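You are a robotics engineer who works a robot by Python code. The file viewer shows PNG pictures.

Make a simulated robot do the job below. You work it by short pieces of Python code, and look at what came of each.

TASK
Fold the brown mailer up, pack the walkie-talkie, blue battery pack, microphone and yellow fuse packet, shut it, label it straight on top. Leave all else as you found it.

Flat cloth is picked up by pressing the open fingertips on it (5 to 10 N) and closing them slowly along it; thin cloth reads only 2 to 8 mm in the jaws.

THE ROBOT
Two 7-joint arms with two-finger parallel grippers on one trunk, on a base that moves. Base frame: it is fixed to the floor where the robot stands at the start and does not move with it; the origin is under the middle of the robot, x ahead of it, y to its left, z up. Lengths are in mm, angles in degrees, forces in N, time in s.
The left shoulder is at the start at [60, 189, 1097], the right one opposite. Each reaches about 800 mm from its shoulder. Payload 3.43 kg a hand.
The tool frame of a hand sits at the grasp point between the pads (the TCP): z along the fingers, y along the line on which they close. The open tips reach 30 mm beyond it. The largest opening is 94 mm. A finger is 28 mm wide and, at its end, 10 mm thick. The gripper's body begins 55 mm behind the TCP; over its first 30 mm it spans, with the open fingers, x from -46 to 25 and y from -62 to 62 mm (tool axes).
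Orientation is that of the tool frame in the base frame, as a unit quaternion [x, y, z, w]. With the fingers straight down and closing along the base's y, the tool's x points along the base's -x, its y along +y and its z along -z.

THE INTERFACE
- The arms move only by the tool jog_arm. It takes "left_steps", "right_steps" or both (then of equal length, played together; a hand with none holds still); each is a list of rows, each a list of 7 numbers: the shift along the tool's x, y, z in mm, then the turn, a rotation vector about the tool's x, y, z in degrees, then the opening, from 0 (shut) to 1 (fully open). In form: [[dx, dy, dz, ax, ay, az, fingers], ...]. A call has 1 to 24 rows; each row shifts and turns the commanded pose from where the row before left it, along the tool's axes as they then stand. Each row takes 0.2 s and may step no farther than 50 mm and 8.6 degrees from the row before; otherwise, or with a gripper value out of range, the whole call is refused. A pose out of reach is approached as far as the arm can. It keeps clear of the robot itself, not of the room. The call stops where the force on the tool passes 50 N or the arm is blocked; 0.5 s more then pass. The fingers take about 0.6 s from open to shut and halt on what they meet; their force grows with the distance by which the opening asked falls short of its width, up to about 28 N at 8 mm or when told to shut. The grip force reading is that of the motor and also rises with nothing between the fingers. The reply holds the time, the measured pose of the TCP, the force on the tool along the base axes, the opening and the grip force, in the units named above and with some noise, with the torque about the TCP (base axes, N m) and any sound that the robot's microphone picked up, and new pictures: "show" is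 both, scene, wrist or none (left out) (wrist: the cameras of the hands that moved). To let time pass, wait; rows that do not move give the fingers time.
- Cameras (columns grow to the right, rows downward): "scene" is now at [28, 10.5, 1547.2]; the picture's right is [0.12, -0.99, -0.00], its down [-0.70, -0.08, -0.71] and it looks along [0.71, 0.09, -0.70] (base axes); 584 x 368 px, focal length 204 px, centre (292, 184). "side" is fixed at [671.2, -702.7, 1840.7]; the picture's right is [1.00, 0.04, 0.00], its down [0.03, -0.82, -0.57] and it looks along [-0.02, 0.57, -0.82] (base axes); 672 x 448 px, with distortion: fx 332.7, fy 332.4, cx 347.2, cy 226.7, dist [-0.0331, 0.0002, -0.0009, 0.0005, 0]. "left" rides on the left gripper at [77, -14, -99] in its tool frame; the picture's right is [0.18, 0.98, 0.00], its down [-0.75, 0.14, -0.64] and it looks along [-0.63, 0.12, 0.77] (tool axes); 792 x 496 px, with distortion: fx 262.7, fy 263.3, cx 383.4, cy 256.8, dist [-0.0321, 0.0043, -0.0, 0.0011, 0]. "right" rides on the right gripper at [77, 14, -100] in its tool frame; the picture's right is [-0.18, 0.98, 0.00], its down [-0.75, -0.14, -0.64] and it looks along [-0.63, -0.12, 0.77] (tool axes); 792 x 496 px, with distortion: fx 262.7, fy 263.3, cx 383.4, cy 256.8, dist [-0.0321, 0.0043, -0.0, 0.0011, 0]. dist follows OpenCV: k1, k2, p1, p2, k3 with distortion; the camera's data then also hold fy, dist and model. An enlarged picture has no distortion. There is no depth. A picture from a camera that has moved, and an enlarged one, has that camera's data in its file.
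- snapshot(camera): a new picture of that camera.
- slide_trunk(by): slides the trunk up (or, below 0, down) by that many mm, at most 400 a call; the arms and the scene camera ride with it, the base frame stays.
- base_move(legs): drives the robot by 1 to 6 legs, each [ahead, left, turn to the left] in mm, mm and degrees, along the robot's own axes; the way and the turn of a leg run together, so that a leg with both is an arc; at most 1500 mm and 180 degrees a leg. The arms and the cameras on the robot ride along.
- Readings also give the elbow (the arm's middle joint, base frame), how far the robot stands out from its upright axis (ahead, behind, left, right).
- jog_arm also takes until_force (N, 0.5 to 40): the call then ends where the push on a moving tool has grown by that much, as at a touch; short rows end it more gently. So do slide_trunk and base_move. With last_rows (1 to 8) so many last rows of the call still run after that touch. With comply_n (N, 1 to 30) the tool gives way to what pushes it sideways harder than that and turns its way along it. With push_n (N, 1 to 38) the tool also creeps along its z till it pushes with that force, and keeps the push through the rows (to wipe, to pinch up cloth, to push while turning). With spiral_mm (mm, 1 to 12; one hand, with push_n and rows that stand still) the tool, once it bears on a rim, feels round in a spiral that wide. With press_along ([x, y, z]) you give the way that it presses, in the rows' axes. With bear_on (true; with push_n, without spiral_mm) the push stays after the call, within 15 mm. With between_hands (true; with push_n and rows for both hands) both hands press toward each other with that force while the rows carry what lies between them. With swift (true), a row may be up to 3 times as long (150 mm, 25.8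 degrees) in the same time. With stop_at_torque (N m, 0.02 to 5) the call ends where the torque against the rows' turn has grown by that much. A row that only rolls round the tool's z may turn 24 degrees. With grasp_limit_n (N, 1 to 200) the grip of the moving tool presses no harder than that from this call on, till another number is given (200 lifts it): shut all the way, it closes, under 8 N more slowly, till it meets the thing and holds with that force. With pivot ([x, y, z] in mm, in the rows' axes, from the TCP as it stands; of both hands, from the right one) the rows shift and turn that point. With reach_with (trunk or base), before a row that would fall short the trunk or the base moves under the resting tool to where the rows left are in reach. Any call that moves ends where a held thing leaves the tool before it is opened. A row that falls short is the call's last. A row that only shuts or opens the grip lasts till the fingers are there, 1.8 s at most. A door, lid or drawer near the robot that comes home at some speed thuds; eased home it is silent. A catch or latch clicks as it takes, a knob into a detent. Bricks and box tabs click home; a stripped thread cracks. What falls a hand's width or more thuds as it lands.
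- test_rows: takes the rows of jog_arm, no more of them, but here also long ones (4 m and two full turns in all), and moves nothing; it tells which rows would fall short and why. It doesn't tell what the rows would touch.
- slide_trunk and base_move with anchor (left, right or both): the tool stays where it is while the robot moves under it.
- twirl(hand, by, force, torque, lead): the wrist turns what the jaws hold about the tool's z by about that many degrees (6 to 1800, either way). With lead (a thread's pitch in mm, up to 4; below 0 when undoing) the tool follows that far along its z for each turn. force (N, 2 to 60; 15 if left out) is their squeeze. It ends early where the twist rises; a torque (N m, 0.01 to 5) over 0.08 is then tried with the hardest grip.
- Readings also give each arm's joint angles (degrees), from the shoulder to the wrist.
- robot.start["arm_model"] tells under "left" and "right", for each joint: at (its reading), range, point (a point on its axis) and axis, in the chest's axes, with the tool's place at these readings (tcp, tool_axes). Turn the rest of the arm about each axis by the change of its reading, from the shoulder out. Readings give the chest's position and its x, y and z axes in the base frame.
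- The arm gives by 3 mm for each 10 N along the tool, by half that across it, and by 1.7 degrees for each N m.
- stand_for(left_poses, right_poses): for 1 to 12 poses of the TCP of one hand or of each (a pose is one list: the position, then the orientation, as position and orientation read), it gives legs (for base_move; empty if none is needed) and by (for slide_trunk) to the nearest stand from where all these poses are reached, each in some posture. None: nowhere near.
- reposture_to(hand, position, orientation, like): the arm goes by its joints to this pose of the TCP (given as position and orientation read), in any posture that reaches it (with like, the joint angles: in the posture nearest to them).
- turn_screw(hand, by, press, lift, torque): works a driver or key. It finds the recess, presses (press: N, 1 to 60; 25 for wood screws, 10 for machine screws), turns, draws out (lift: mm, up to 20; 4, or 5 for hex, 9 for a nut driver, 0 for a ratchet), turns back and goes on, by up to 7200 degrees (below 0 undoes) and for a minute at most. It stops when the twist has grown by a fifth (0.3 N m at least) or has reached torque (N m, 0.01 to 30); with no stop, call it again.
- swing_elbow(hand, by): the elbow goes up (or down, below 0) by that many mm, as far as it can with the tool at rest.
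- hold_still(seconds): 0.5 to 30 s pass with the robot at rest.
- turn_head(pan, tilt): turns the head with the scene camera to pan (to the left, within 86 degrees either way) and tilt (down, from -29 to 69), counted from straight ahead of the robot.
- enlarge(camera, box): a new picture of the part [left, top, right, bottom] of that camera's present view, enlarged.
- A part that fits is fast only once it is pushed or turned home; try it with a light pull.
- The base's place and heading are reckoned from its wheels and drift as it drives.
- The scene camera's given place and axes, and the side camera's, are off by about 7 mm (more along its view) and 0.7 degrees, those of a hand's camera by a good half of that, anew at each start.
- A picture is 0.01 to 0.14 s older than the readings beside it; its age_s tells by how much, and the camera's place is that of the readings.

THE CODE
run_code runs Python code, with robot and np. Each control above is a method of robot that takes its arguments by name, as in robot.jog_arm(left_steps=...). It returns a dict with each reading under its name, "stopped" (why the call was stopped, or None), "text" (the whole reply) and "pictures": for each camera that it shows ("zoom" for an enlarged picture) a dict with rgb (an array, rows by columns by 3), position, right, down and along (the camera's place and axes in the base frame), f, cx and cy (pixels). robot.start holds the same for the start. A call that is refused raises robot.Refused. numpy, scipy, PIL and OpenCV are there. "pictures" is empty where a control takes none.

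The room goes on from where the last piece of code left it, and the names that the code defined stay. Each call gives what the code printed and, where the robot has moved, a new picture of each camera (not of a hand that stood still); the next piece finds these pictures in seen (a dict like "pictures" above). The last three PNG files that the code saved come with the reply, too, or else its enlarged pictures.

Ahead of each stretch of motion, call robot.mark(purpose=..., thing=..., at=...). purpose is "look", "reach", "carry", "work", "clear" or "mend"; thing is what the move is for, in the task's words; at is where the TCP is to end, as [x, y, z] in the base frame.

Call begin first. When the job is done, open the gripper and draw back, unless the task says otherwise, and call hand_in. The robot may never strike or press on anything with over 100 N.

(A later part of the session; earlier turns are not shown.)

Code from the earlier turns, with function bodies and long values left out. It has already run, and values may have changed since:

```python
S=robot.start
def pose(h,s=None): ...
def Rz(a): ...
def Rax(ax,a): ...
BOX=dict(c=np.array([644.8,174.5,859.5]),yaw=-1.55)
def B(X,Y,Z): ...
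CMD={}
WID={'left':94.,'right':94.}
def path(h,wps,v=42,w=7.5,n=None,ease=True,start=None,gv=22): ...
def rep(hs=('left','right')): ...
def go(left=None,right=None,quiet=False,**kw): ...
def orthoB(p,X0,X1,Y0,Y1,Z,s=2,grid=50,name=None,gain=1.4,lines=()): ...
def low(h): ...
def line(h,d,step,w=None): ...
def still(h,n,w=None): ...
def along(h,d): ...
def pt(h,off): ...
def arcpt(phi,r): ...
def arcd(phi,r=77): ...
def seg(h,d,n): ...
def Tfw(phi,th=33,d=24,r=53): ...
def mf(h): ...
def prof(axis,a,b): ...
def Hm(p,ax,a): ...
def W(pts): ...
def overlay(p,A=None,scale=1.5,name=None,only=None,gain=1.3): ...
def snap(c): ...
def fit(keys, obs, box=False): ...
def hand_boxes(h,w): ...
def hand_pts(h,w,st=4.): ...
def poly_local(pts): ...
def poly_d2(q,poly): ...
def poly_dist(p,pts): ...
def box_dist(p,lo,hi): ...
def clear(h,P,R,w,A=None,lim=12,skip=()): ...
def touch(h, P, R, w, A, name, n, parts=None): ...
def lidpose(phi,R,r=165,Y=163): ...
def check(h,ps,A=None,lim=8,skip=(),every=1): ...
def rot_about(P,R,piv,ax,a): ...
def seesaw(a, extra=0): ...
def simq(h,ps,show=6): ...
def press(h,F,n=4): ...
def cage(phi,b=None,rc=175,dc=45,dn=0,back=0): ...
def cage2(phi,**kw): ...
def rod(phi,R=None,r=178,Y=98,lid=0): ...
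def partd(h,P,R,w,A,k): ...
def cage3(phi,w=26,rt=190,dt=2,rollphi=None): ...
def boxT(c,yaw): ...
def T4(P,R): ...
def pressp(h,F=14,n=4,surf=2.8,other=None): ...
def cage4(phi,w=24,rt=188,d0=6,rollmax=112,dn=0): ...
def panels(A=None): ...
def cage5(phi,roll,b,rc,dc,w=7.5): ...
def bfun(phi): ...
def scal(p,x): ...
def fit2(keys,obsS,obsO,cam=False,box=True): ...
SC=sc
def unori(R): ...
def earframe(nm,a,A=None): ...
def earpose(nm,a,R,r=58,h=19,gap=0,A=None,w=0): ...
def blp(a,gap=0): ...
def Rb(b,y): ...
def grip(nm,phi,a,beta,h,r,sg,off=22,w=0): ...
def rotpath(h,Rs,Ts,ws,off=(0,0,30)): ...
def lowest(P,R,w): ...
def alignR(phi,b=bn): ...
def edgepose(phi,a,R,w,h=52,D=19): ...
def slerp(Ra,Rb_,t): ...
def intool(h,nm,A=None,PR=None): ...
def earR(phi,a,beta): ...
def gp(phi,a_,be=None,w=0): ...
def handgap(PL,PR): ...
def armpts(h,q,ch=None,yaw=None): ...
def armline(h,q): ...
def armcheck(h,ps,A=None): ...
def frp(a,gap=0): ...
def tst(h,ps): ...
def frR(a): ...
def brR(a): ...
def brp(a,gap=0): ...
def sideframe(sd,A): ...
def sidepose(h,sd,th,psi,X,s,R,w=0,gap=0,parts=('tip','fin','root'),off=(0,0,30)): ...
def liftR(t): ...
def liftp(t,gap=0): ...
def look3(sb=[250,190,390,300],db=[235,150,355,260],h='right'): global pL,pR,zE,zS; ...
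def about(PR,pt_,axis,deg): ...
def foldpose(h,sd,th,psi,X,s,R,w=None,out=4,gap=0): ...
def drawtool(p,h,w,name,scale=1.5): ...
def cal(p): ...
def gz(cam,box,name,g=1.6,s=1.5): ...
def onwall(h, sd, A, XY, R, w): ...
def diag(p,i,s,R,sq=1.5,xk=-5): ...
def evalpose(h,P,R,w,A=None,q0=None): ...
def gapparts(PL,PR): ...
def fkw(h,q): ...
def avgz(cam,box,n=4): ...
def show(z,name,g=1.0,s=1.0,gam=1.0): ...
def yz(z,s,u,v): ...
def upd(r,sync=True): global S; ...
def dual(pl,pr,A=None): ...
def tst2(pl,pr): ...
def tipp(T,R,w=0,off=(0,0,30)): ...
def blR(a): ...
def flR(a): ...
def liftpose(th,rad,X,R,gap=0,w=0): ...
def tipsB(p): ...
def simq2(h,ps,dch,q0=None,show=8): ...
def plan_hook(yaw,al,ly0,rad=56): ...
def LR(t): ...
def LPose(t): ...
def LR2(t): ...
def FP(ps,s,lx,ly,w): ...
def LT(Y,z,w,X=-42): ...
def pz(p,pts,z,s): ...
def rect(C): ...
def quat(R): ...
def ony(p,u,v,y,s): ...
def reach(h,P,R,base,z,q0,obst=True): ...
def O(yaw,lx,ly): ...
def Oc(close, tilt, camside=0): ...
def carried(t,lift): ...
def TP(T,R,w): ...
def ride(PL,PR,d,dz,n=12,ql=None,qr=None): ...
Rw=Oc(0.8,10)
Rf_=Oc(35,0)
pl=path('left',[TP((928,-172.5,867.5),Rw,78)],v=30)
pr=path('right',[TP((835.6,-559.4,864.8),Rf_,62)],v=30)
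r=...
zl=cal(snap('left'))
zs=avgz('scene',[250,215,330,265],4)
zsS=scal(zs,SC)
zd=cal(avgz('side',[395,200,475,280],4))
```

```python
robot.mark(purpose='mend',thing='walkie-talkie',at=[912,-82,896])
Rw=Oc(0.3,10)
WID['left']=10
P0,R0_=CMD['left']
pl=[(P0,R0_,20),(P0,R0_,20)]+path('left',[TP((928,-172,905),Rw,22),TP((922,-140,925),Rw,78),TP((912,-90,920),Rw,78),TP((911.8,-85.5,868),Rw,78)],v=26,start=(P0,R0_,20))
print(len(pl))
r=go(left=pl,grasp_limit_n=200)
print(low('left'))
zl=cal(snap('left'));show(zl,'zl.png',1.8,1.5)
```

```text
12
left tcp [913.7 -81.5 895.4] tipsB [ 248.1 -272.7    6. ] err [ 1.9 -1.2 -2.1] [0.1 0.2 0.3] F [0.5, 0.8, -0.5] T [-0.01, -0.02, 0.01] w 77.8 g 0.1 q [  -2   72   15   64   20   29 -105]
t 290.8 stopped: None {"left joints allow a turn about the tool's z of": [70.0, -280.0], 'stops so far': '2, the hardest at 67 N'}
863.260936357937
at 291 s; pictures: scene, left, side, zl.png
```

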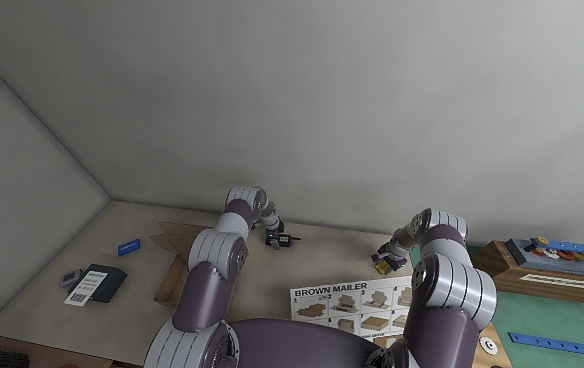

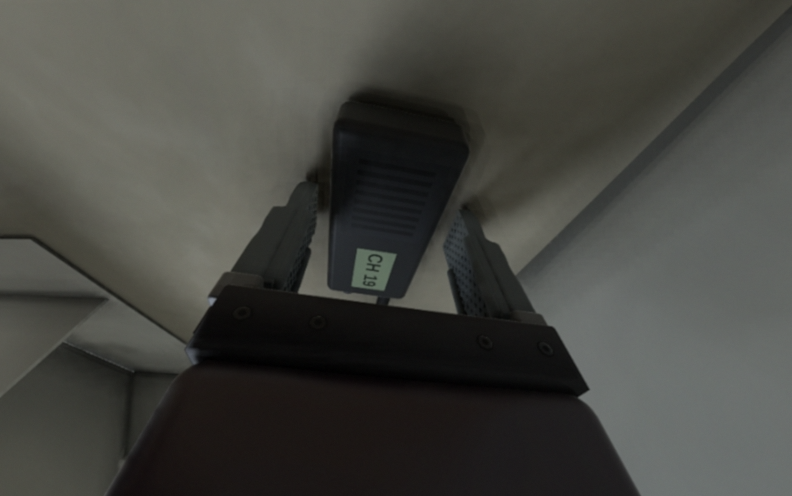

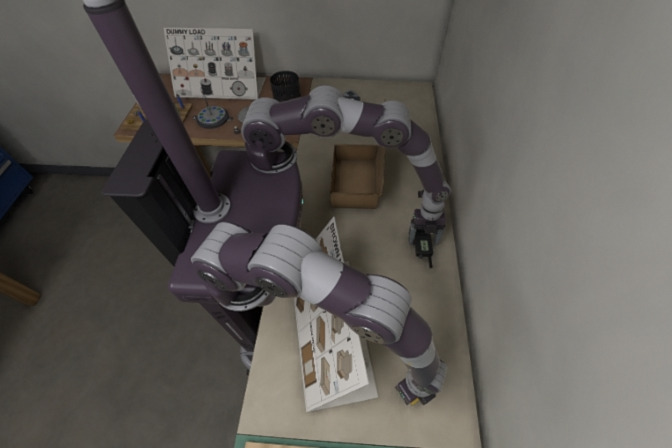

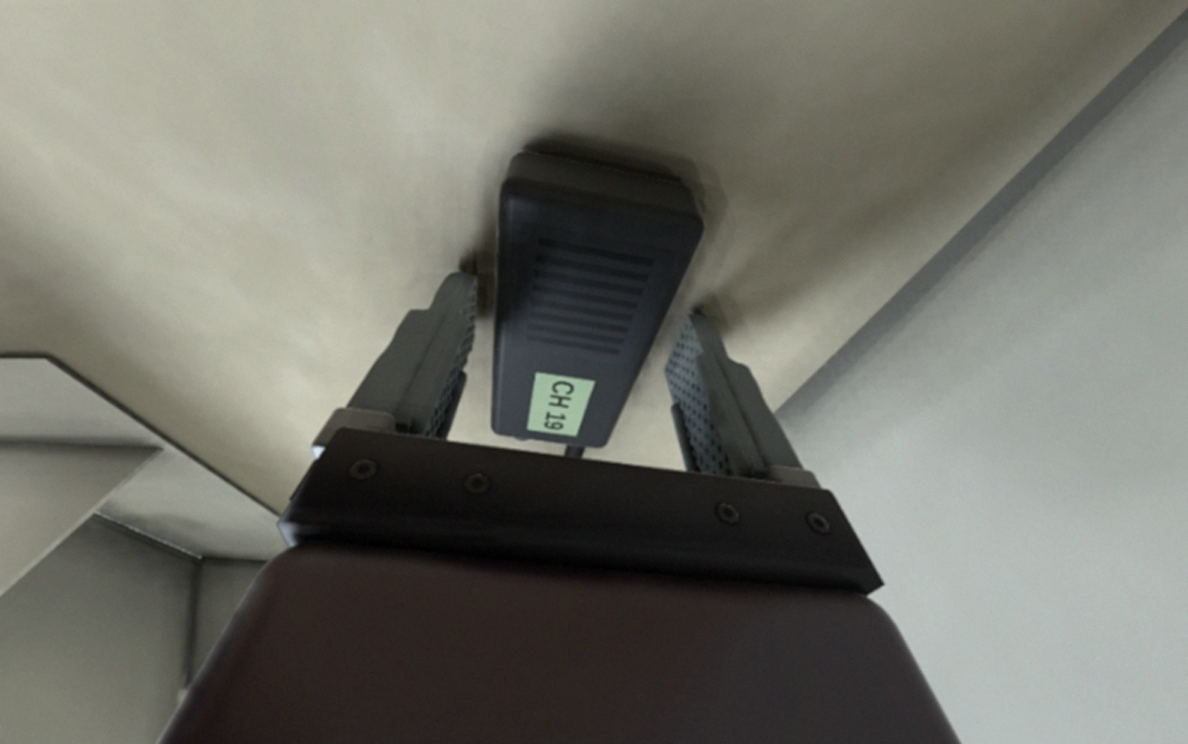

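```python
print(rect(pz(zl,[(501,183),(704,217),(607,448),(491,432)],886,1.5)))
r=go(left=still('left',1,40))
zl=cal(snap('left'));show(zl,'zl.png',1.8,1.5)
```

```text
(array([909.8, -85.2, 886. ]), np.float64(51.4), np.float64(109.6), np.float64(1.0), np.float64(-89.3))
left tcp [913.2 -81.7 895.3] tipsB [ 247.6 -272.8    5.9] err [ 1.4 -1.4 -2.2] [0.2 0.3 0.2] F [-0.3, 0.8, -1.0] T [0.0, 0.04, 0.01] w 55.3 g 28.2 q [  -2   73   15   64   20   30 -105]
t 291.4 stopped: None {'left_mean force': [-0.4, 0.05, 0.15], 'right_mean force': [0.01, 0.01, 0.69], "left joints allow a turn about the tool's z of": [70.0, -280.0], 'stops so far': '2, the hardest at 67 N'}
at 291 s; pictures: scene, left, side, zl.png
```

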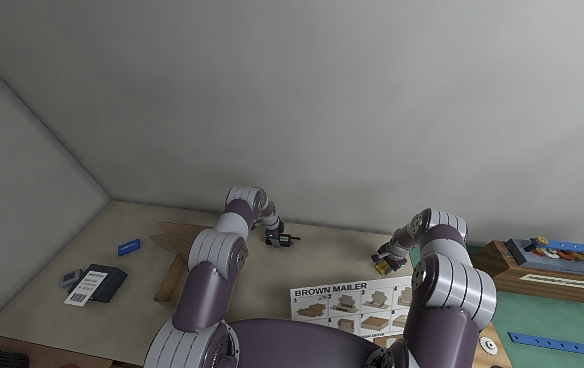

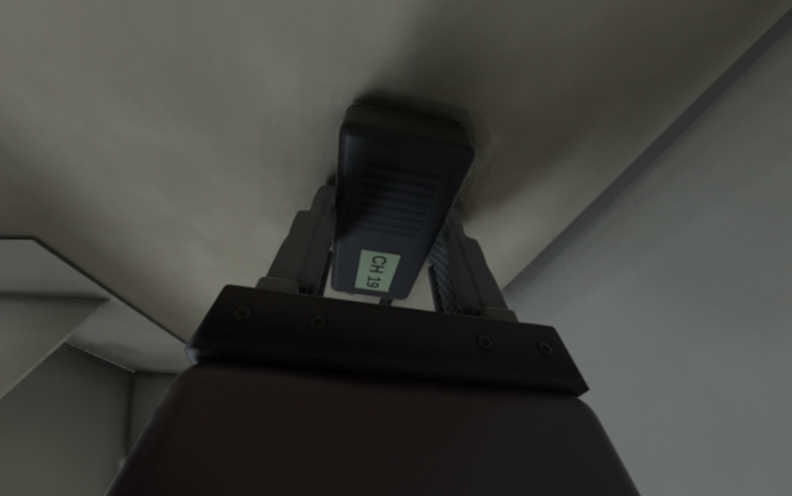

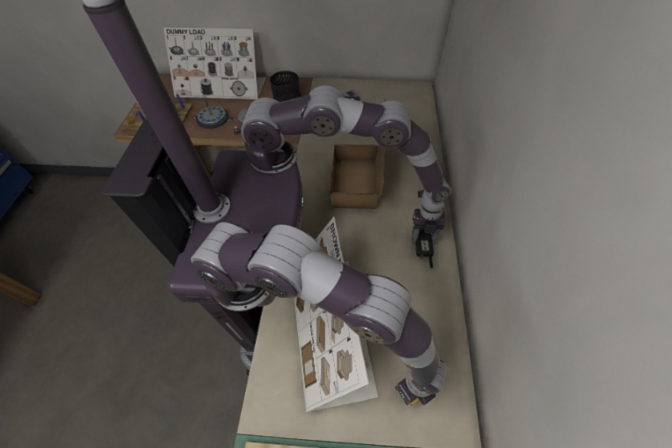

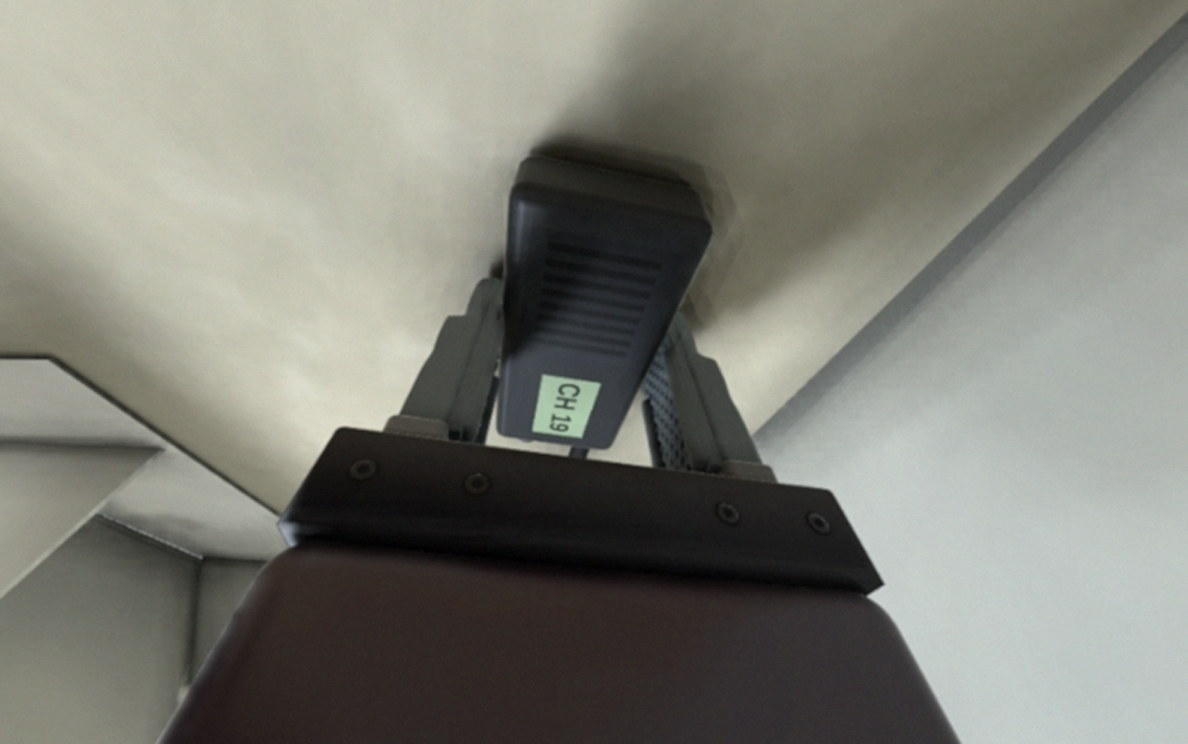

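```python
print(hand_boxes('left',55))
def boxpts(c,dims,yaw=0,st=6):
    g=[np.linspace(-d/2,d/2,max(2,int(np.ceil(d/st))+1)) for d in dims];G=np.stack(np.meshgrid(*g,indexing='ij'),-1)
    m=np.zeros(G.shape[:3],bool);m[[0,-1]]=1;m[:,[0,-1]]=1;m[:,:,[0,-1]]=1
    return G[m]@Rz(yaw).T+np.array(c,float)
HELD={}
def hold(h,pts):
    P,R=pose(h);HELD[h]=(pts-P)@R
hold('left',np.vstack([boxpts((913.2,-87,872.5),(56,116,25),0.6),boxpts((931,-170,873),(10,52,10),0.6),boxpts((900,-152,873),(12,15,12),0.6)]))
hold('right',boxpts((838,-561.5,868),(38,62,16),35))
_hp0=globals().get('_hp0',hand_pts)
def hand_pts(h,w,st=4.):
    o=_hp0(h,w,st)
    if HELD.get(h) is not None: o['held']=HELD[h]
    return o
RtL=Rax([0,1,0],-20)@Rw; RtR=Rax([0,1,0],-18)@Oc(55,0)
TL=TP((775,-120,1200),RtL,40);TR=TP((745,-425,1195),RtR,0)
pl=path('left',[TP((910,-86,930),Rw,40),TP((865,-105,1090),slerp(Rw,RtL,0.55),40),TL])
pr=path('right',[TP((838,-555,930),Rf_,0),TP((820,-500,1110),slerp(Rf_,RtR,0.5),0),TR])
ql=simq('left',pl);qr=simq('right',pr)
check('left',pl[1:],lim=60);check('right',pr[1:],lim=70)
for h,ps,qs in(('left',pl,ql),('right',pr,qr)):
    print(h,[reach(h,p[0],p[1],(383,-218,-0.7),1301,q[:7])[2] for p,q in zip(ps,qs)])
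ride(TL,TR,(-94,350),0,ql=ql[-1,:7],qr=qr[-1,:7])
print(tst2(pl,pr))
# placing from stand C
for bx in(250,290):
  for cz in (1300,):
    Rp=Rax([0,1,0],-7)@Oc(0,10)
    print(bx,cz,'walkie',reach('left',*TP(B(26,45,9),Rp,55)[:2],(bx,135,0),cz,ql[-1,:7]))
    print('   batt pick',reach('left',*TP((790,602,864),Oc(36,0),55)[:2],(bx,135,0),cz,[30,50,20,70,0,20,-20]))
    print('   batt put',reach('left',*TP(B(-20,-72,6),Oc(90,0),55)[:2],(bx,135,0),cz,[-30,60,10,90,0,10,-20]))
    print('   mic pick',reach('left',*TP((626,735,864),Oc(126,0),55)[:2],(bx,135,0),cz,[50,50,20,70,0,20,20]))
    print('   mic put',reach('left',*TP(B(-41,64,6),Oc(90,0),55)[:2],(bx,135,0),cz,[-10,60,10,90,0,10,-20]))
    print('   packet put',reach('right',*TP(B(-36,-7,6),Oc(90,0),55)[:2],(bx,135,0),cz,[-30,60,10,90,0,10,20]))
```

```text
{'tip+': ((-14, 14), (27.5, 37.5), (8, 30)), 'fin+': ((-14, 14), (27.5, 41.5), (-40, 8)), 'root+': ((-14, 14), (27.5, 42.5), (-55, -40)), 'tip-': ((-14, 14), (-37.5, -27.5), (8, 30)), 'fin-': ((-14, 14), (-41.5, -27.5), (-40, 8)), 'root-': ((-14, 14), (-42.5, -27.5), (-55, -40)), 'body': ((-25, 25), (-49, 49), (-102, -55)), 'motor': ((-46, -25), (-19, 19), (-112, -68)), 'wrist': ((-38, 38), (-38, 38), (-240, -102)), 'cam': ((62, 96), (-31, 3), (-124, -88)), 'stalk': ((30, 66), (-18, -2), (-128, -108))}
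    0 [  -1   69   16   67   21   29 -106    0]
    2 [  -2   55   17   79   22   28 -107    0]
    4 [  -3   38   20   93   25   23 -109    0]
    6 [  -5   22   21  106   26   20 -109    0]
    8 [  -8    6   19  121   25   17 -106    0]
    10 [-10  -3  16 129  20  18 -98   0]
    max step [1.6 8.9 2.  7.7 3.2 3.1 4.5] max err 0.0
    0 [20 56 34 68  0 22 34  0]
    2 [19 42 35 78  1 24 33  0]
    4 [16 26 36 90  2 23 30  0]
    6 [ 14  11  34 100   3  26  27   0]
    8 [  8  -7  34 115   5  23  26   0]
    10 [  4 -17  32 124   3  24  28   0]
    max step [3.  9.1 1.2 8.1 1.  2.2 1.8] max err 0.0
left 10 rows; near: {'table': (49.8, 'held', 0)}
right 10 rows; near: {'table': (48.3, 'held', 0), 'sign': (64.8, 'held', 8)}
left [218, 225, 233, 236, 225, 215, 205, 193, 188, 189, 191]
right [72, 82, 79, 74, 75, 88, 107, 113, 125, 138, 146]
ride: L hand, arm-sign, arm-lid; R hand, arm-sign, arm-lid [ 28. 268. 217.  60. 242. 299.]
every row is in reach
250 1300 walkie (array([  -8.,   41.,   62.,   61.,   50.,   12., -132.]), 0.0, 404)
   batt pick (array([ 30., 103., -12.,  35.,  -0.,  54., -84.]), 1.6, 563)
   batt put (array([-32.,  67.,  13.,  89.,   0.,  12.,  32.]), 0.0, 248)
   mic pick (array([ 52.,  83.,  10.,  47.,  -0.,  41., -16.]), 0.0, 565)
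   mic put (array([-13.,  60.,  20., 102.,  -0.,  -2.,  13.]), 0.0, 381)
   packet put (array([-36.,  67.,  13.,  89.,   0.,  11.,  36.]), 0.0, 305)
290 1300 walkie (array([ -9.,  64.,  14., 107., -34., -16., -47.]), 0.0, 404)
   batt pick (array([ 32.,  83.,   9.,  46.,  -0.,  42., -86.]), 0.0, 546)
   batt put (array([-35.,  63.,  16.,  96.,   0.,   5.,  35.]), 0.0, 248)
   mic pick (array([ 56.,  76.,  15.,  54.,  -0.,  35., -20.]), 0.0, 546)
   mic put (array([-15.,  58.,  24., 108.,  -0., -10.,  15.]), 0.0, 380)
   packet put (array([-40.,  64.,  16.,  95.,   0.,   5.,  39.]), 0.0, 290)
at 291 s; pictures: scene, side
```

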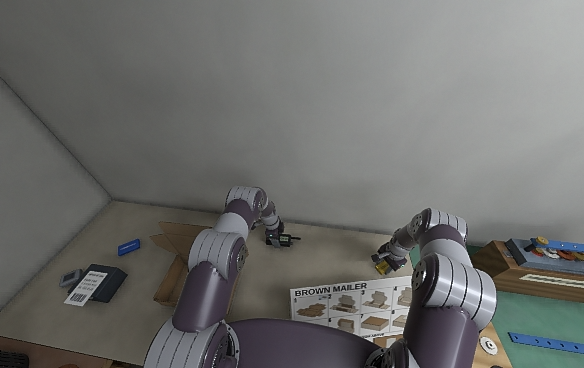

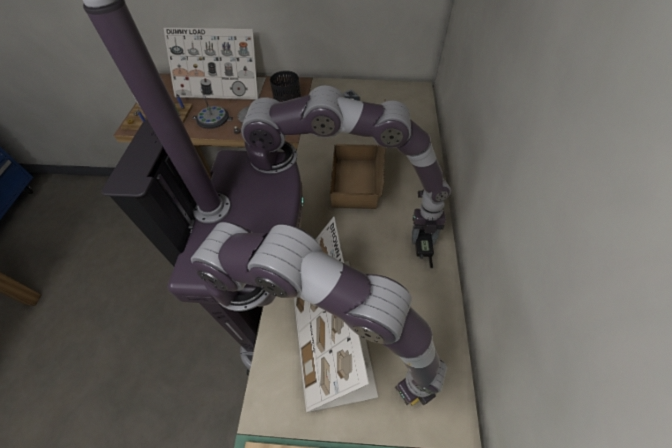

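```python
TR=TP((765,-425,1190),RtR,0);TL=TP((775,-120,1205),RtL,40)
pl=path('left',[TP((910,-86,930),Rw,40),TP((865,-105,1090),slerp(Rw,RtL,0.55),40),TL])
pr=path('right',[TP((838,-555,930),Rf_,0),TP((825,-500,1110),slerp(Rf_,RtR,0.5),0),TR])
robot.mark(purpose='carry',thing='walkie-talkie and yellow fuse packet',at=B(26,45,39).round().tolist())
r=go(left=pl,right=pr)
ok=(not r['stopped']) and S['left_gripper_width']>50 and S['right_gripper_width']>33
print(ok)
if ok:
    r=upd(robot.base_move(legs=[[-92,333,0.7]]));print(r['stopped'],r['robot x, y, heading'],r['chest position']);rep()
```

```text
left tcp [ 762.4 -116.9 1231.3] tipsB [ 106.9 -308.1  343.7] err [-2.5 -2.1 -1.5] [0.1 0.3 0.1] F [0.1, -0.2, -0.8] T [0.02, 0.03, -0.02] w 55.3 g 28.3 q [-11  -4  17 128  18  19 -96]
right tcp [ 758.  -428.2 1217.6] tipsB [ 101.8 -614.   329.3] err [ 2.3 -3.2 -0.9] [ 0.3 -0.1 -0.1] F [-0.7, 0.5, 0.7] T [0.02, 0.0, -0.01] w 37.0 g 15.9 q [  4 -15  37 117   4  24  26]
t 294.7 stopped: None {"left joints allow a turn about the tool's z of": [80.0, -270.0], "right joints allow a turn about the tool's z of": [140.0, -200.0], 'stops so far': '2, the hardest at 67 N'}
True
None [286.1, 121.4, 0.2] [288.3, 122.4, 1303.4]
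left tcp [ 668.9  227.7 1231.3] tipsB [ 13.5  36.6 343.7] err [0. 0. 0.] [0. 0. 0.] F [0.0, 0.0, -1.9] T [0.01, 0.02, 0.02] w 55.3 g 27.8 q [-11  -4  17 128  18  19 -96]
right tcp [ 667.8  -82.9 1217.1] tipsB [  11.6 -268.7  328.8] err [0. 0. 0.] [0. 0. 0.] F [-0.7, 0.7, -0.1] T [-0.02, 0.01, -0.02] w 37.0 g 16.1 q [  4 -15  37 117   4  24  27]
t 297.5 stopped: None {'stops so far': '2, the hardest at 67 N'}
at 297 s; pictures: scene, right, left, side
```

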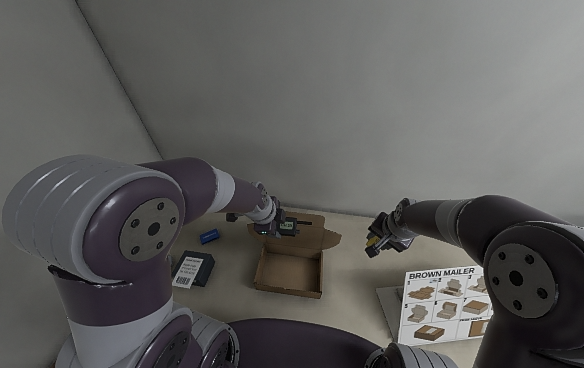

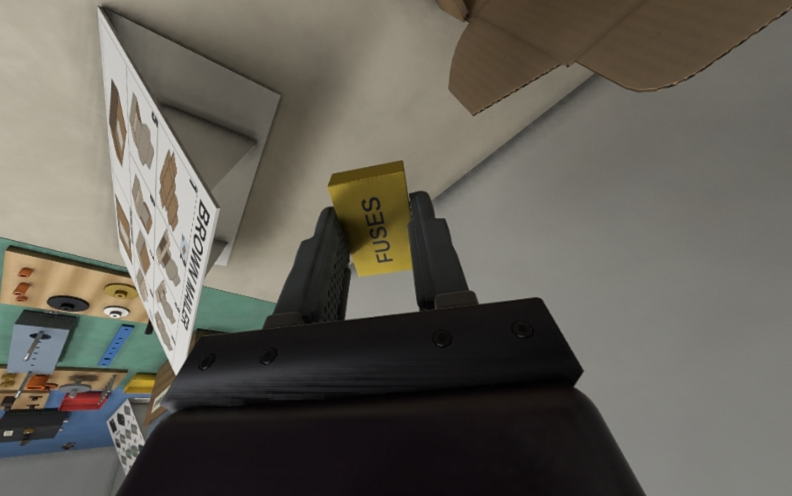

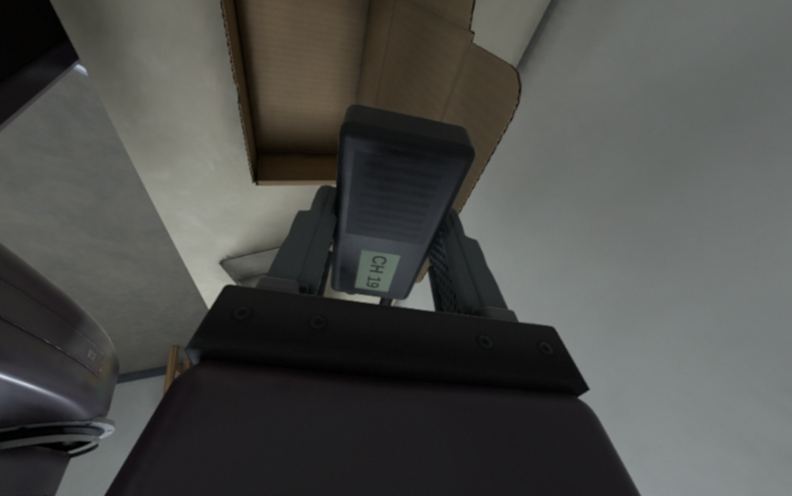

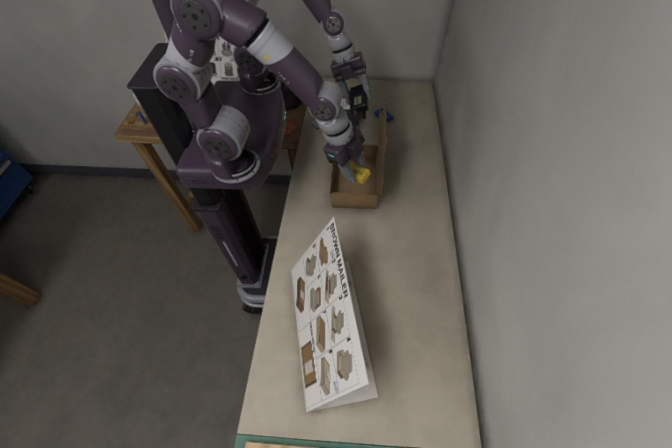

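```python
zs=scal(avgz('scene',[235,200,355,310],4),SC);overlay(zs,name='zs.png',scale=2)
zl=cal(snap('left'));overlay(zl,name='zl.png',scale=1.6,gain=1.7)
zr=cal(snap('right'));overlay(zr,name='zr.png',scale=1.6)
```

```text
at 297 s; pictures: zs.png, zl.png, zr.png
```

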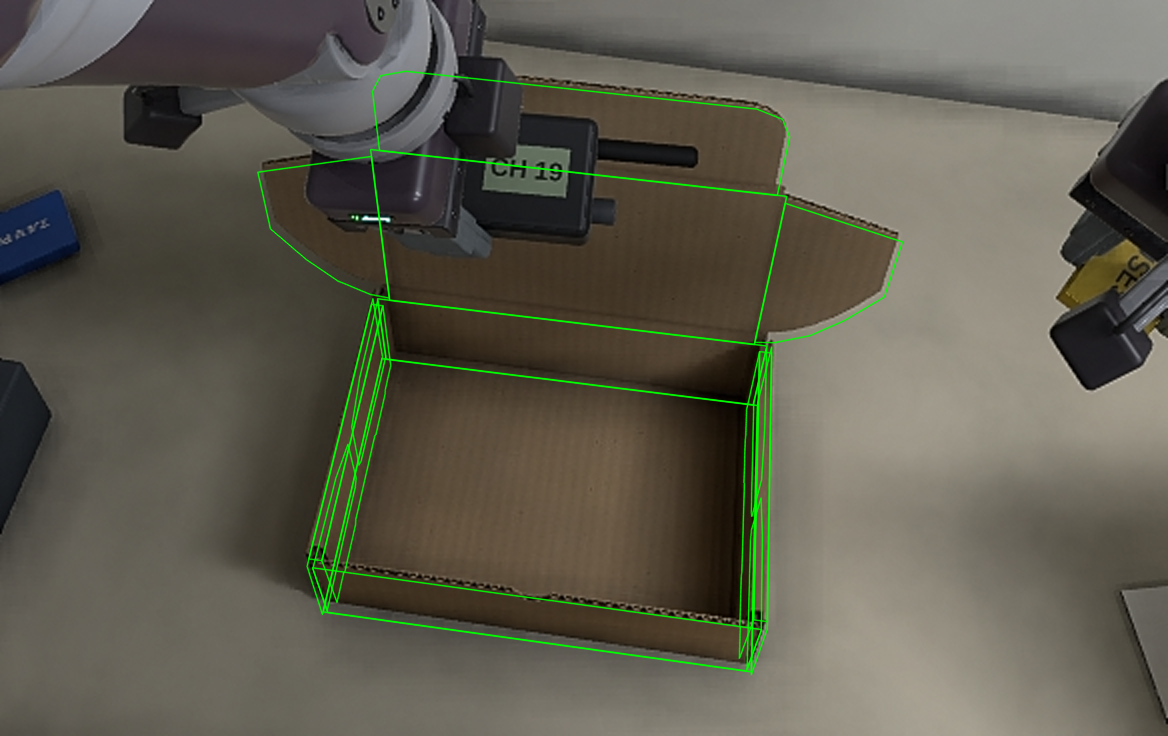

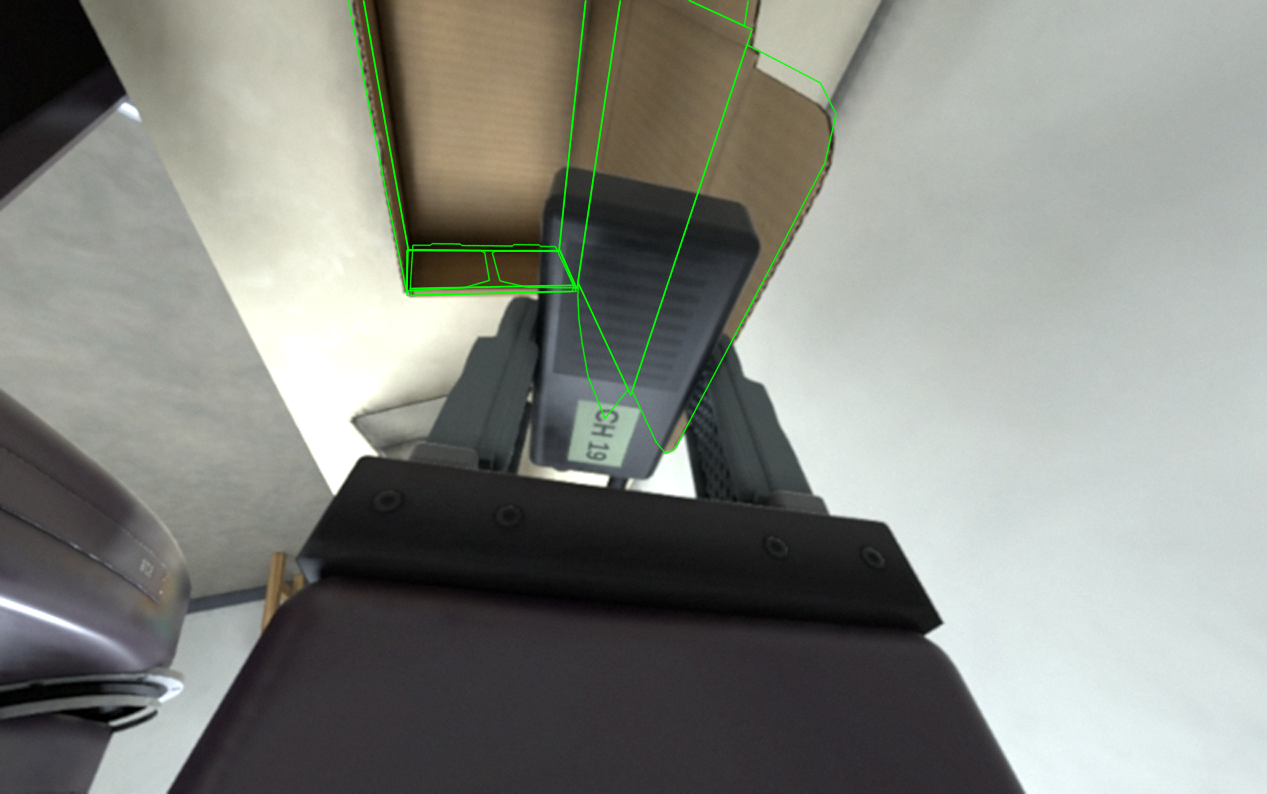

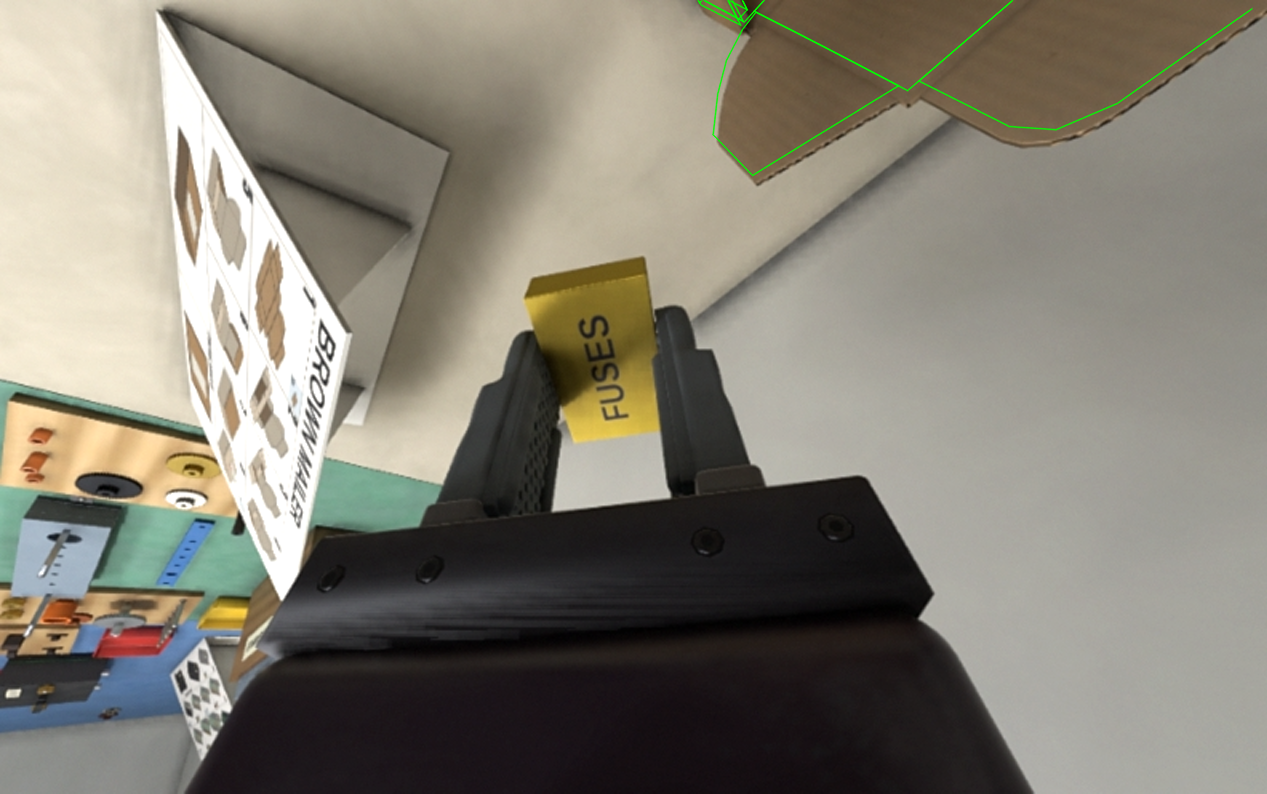

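```python
BOX['c']=np.array([667.3,184.6,859.8])
Rp=Oc(0,10)
wps=[TP(B(14,44,230),slerp(CMD['left'][1],Rp,0.6),40),TP(B(22,45,110),Rp,40),TP(B(24,45,9.5),Rp,40)]
pl=path('left',wps,v=36)
ql=simq('left',pl,show=12);check('left',pl,lim=30)
print(tst('left',pl))
print(armcheck('left',pl))
print(dual(pl,[(*CMD['right'],37)]*len(pl)))
```

```text
0 [-11  -2  19 126  21  18 -99   0]
    1 [ -10    2   22  124   25   17 -104    0]
    2 [  -9    7   26  119   29   17 -109    0]
    3 [  -8   13   30  115   32   17 -113    0]
    4 [  -8   18   34  109   36   16 -117    0]
    5 [  -7   24   36  103   39   15 -120    0]
    6 [  -7   31   38   98   40   16 -121    0]
    7 [  -7   36   41   91   43   15 -125    0]
    8 [  -7   40   46   84   47   14 -130    0]
    9 [  -7   44   49   78   50   13 -133    0]
    10 [  -7   46   50   75   51   13 -134    0]
    max step [0.9 6.8 4.8 7.5 4.5 1.1 5.4] max err 0.0
left 11 rows; near: {'lid': (9.5, 'body', 10), 'tuck': (19.3, 'body', 6), 'dl': (26.7, 'body', 10), 'fl': (21.5, 'held', 8), 'bl': (21.4, 'held', 8), 'sl': (24.3, 'held', 8), 'pl': (17.0, 'held', 7), 'il': (16.8, 'held', 8), 'b': (12.6, 'body', 10), 'base': (0.6, 'held', 10), 'table': (3.2, 'held', 10)}
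every row is in reach
  arm to sign, lid, other arm; hand gap [408.  15. 238. 161.] [10 10  0  0]
None
  arms, hands, L-lid, R-lid, R-sign [238. 161.  15. 283. 251.] [ 0  0 10  1  0]
None
at 297 s; pictures: scene, side
```

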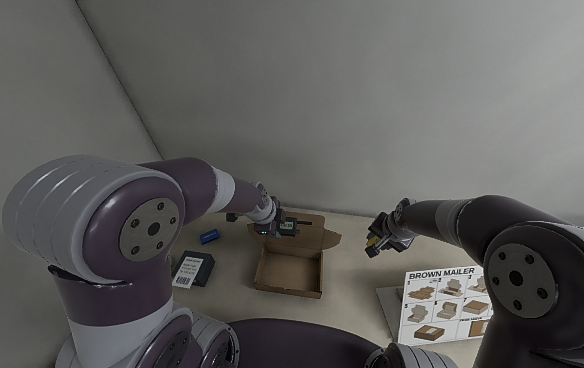

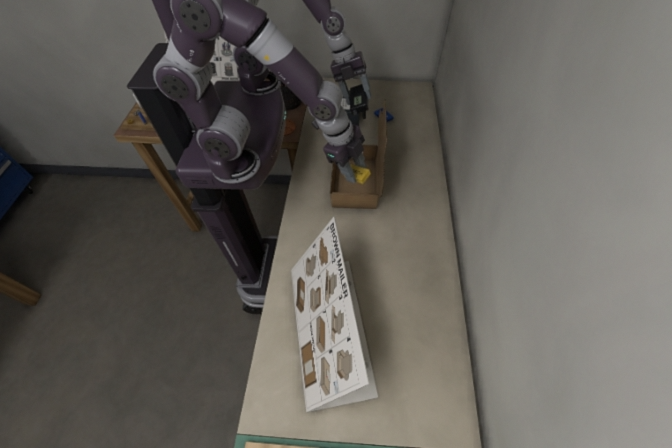

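```python
robot.mark(purpose='carry',thing='walkie-talkie',at=TP(B(24,45,9),Rp,40)[0].round().tolist())
wps=[TP(B(14,44,230),slerp(CMD['left'][1],Rp,0.6),40),TP(B(21,45,110),Rp,40),TP(B(23,45,22),Rp,40)]
r=go(left=path('left',wps,v=36))
zs=scal(avgz('scene',[235,200,355,310],2),SC);overlay(zs,name='zs.png',scale=2)
```

```text
left tcp [695.  234.8 909.6] tipsB [27.7 45.1 20.2] err [ 4.7 -0.  -1.7] [ 0.3 -0.  -0.1] F [-0.4, 0.5, -1.9] T [0.01, -0.01, 0.01] w 55.3 g 27.8 q [  -7   44   50   76   49   13 -132]
t 300.1 stopped: None {"left joints allow a turn about the tool's z of": [70.0, -350.0], 'stops so far': '2, the hardest at 67 N'}
at 300 s; pictures: scene, left, side, zs.png
```

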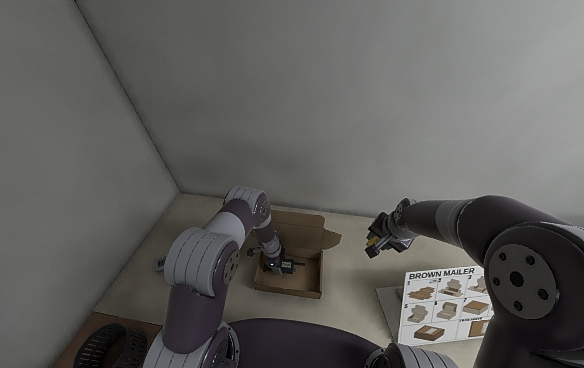

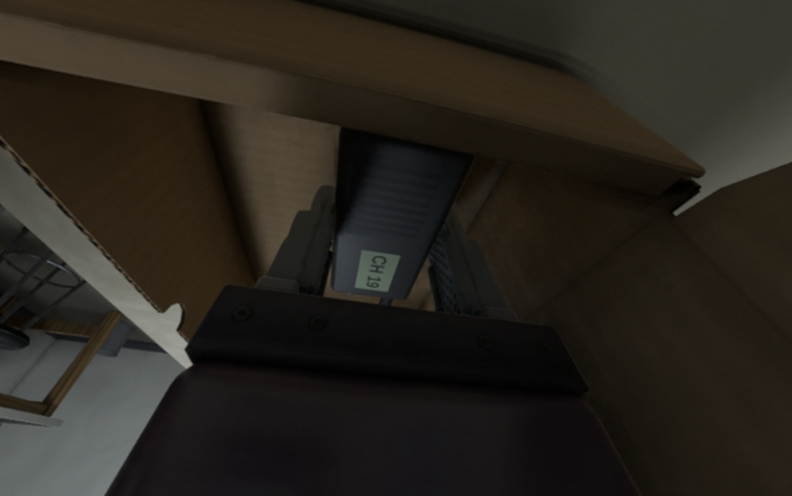

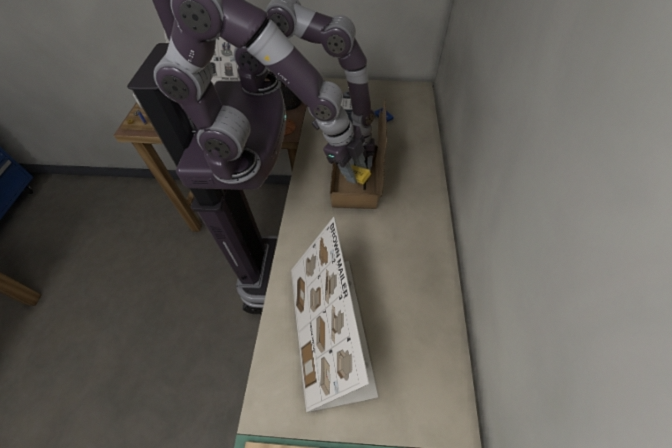

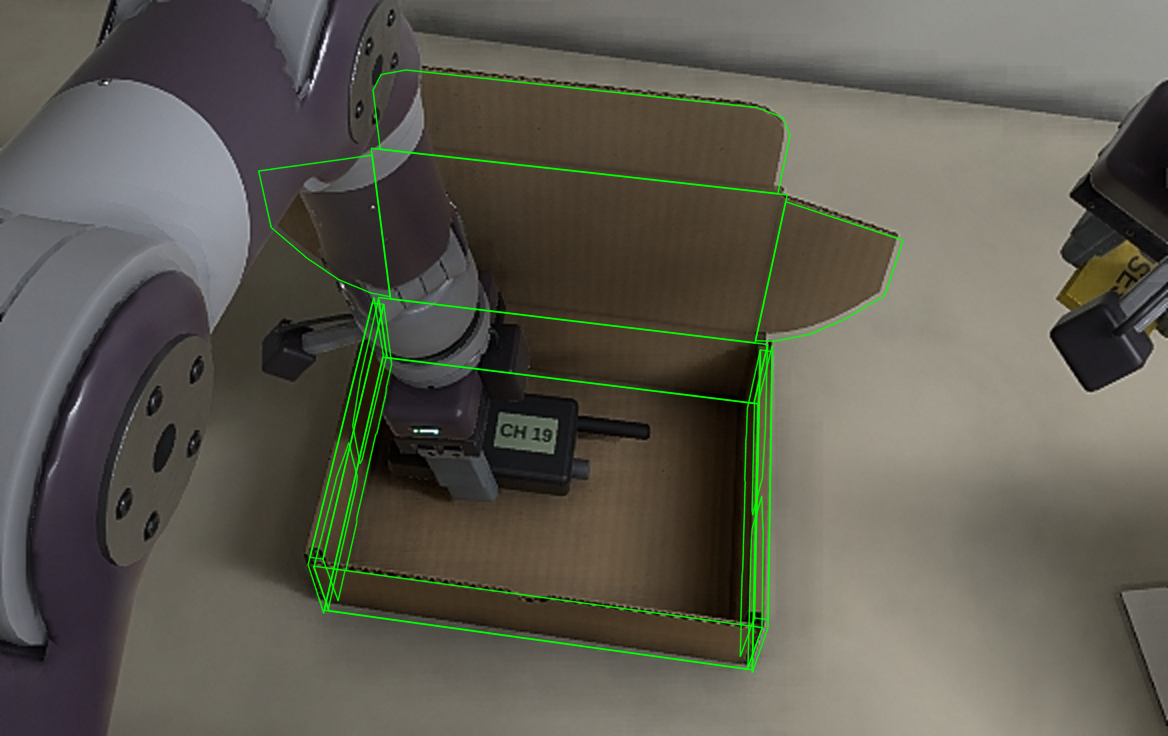

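```python
r=go(left=line('left',(-1.5,0,-11.5),6))
print(S['left_contact_force'])
if not r['stopped'] and abs(S['left_contact_force'][2])<15:
    robot.mark(purpose='clear',thing='walkie-talkie',at=(CMD['left'][0]+[0,0,100]).round().tolist())
    r=go(left=still('left',1,65),quiet=True);HELD['left']=None
    Rb=Oc(36,0)
    wps=[TP(B(18,52,70),Rp,66),TP(B(8,80,135),slerp(Rp,Rb,0.2),70),TP(B(10,220,160),slerp(Rp,Rb,0.6),74),TP(B(85,360,140),Rb,76),TP((787,600,955),Rb,76)]
    pl=path('left',wps,v=44);check('left',pl,lim=25);simq('left',pl);armcheck('left',pl);print(tst('left',pl));rep(['left'])
```

```text
left tcp [690.6 234.4 899.3] tipsB [23.3 44.7  9.9] err [ 1.8 -0.4 -0.5] [ 0.3 -0.  -0.1] F [-0.1, 0.6, -1.9] T [0.05, -0.05, 0.01] w 55.3 g 27.8 q [  -7   45   52   74   50   13 -133]
t 301.0 stopped: None {"left joints allow a turn about the tool's z of": [70.0, -360.0], 'stops so far': '2, the hardest at 67 N'}
[-0.1, 0.6, -1.9]
left 14 rows; near: {'base': (21.6, 'tip-', 0), 'b': (14.1, 'fin+', 0), 'table': (24.2, 'tip-', 0), 'lid': (13.5, 'body', 0), 'dl': (22.4, 'fin+', 5)}
    0 [  -7   42   52   77   50   13 -132    0]
    3 [  -2   27   37  102   34   15 -113    0]
    5 [  10   28   32  106   21   16 -105    0]
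    8 [ 24  37  25  95   6  25 -92   0]
    10 [ 29  49  18  79   0  34 -85   0]
    13 [ 33  70   9  57   0  45 -87   0]
    max step [6.4 8.4 6.3 9.5 7.6 4.9 9.8] max err 0.0
  arm to sign, lid, other arm; hand gap [409.  19. 259. 277.] [0 0 0 2]
every row is in reach
left tcp [690.7 234.  899.7] tipsB [23.4 44.3 10.3] err [ 1.9 -0.8 -0.1] [ 0.3 -0.  -0.1] F [-0.6, 0.3, -0.2] T [0.0, 0.03, -0.03] w 64.3 g 0.0 q [  -7   45   52   74   50   13 -133]
t 301.5 stopped: None {'left_mean force': [0.05, -0.12, -0.56], 'right_mean force': [-0.01, -0.47, -0.48], "left joints allow a turn about the tool's z of": [70.0, -360.0], 'stops so far': '2, the hardest at 67 N'}
at 302 s; pictures: scene, left, side
```

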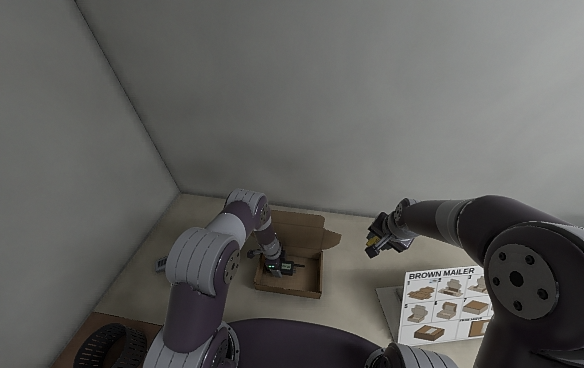

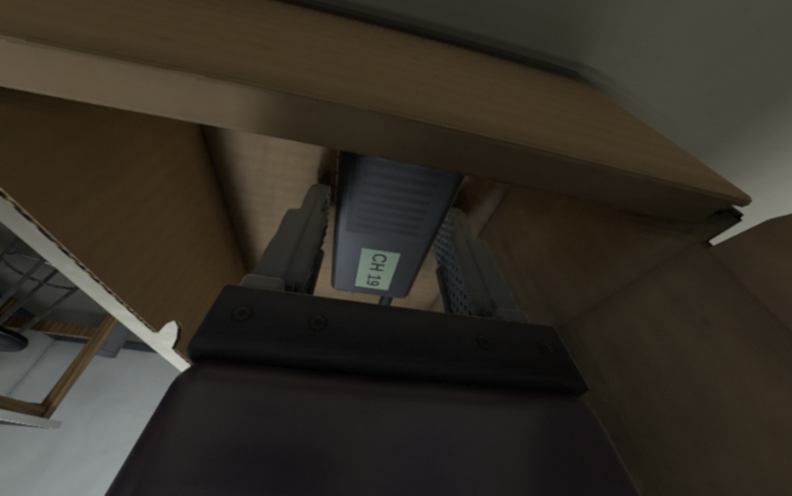

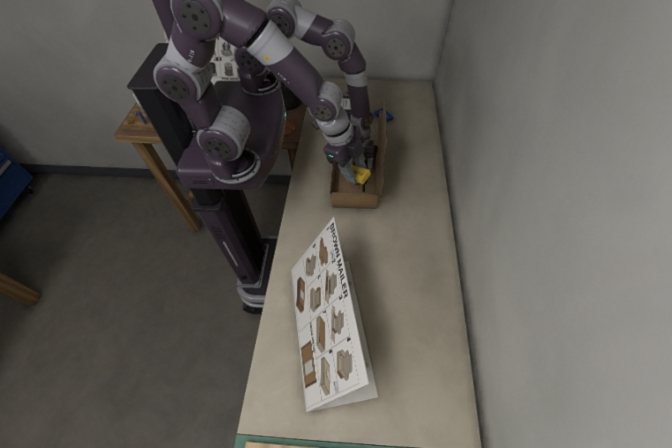

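```python
robot.mark(purpose='reach',thing='blue battery pack',at=[790,602,894])
pl=[(P,R,65 if i<6 else 76) for i,(P,R,w) in enumerate(pl)]
r=go(left=pl)
zl=cal(snap('left'));show(zl,'zl.png',1.6,1.5)
zs=scal(avgz('scene',[235,200,355,310],2),SC);overlay(zs,name='zs.png',scale=2)
```

```text
left tcp [789.8 599.5 981.9] tipsB [122.5 414.8  92.1] err [ 2.8 -0.5 -3.1] [-0.2 -0.1 -0.1] F [-0.6, 0.1, -0.6] T [-0.02, 0.01, 0.01] w 76.6 g 0.0 q [ 33  71   7  57   0  45 -87]
t 305.5 stopped: None {"left joints allow a turn about the tool's z of": [80.0, -260.0], 'stops so far': '2, the hardest at 67 N'}
at 305 s; pictures: scene, left, side, zl.png, zs.png
```

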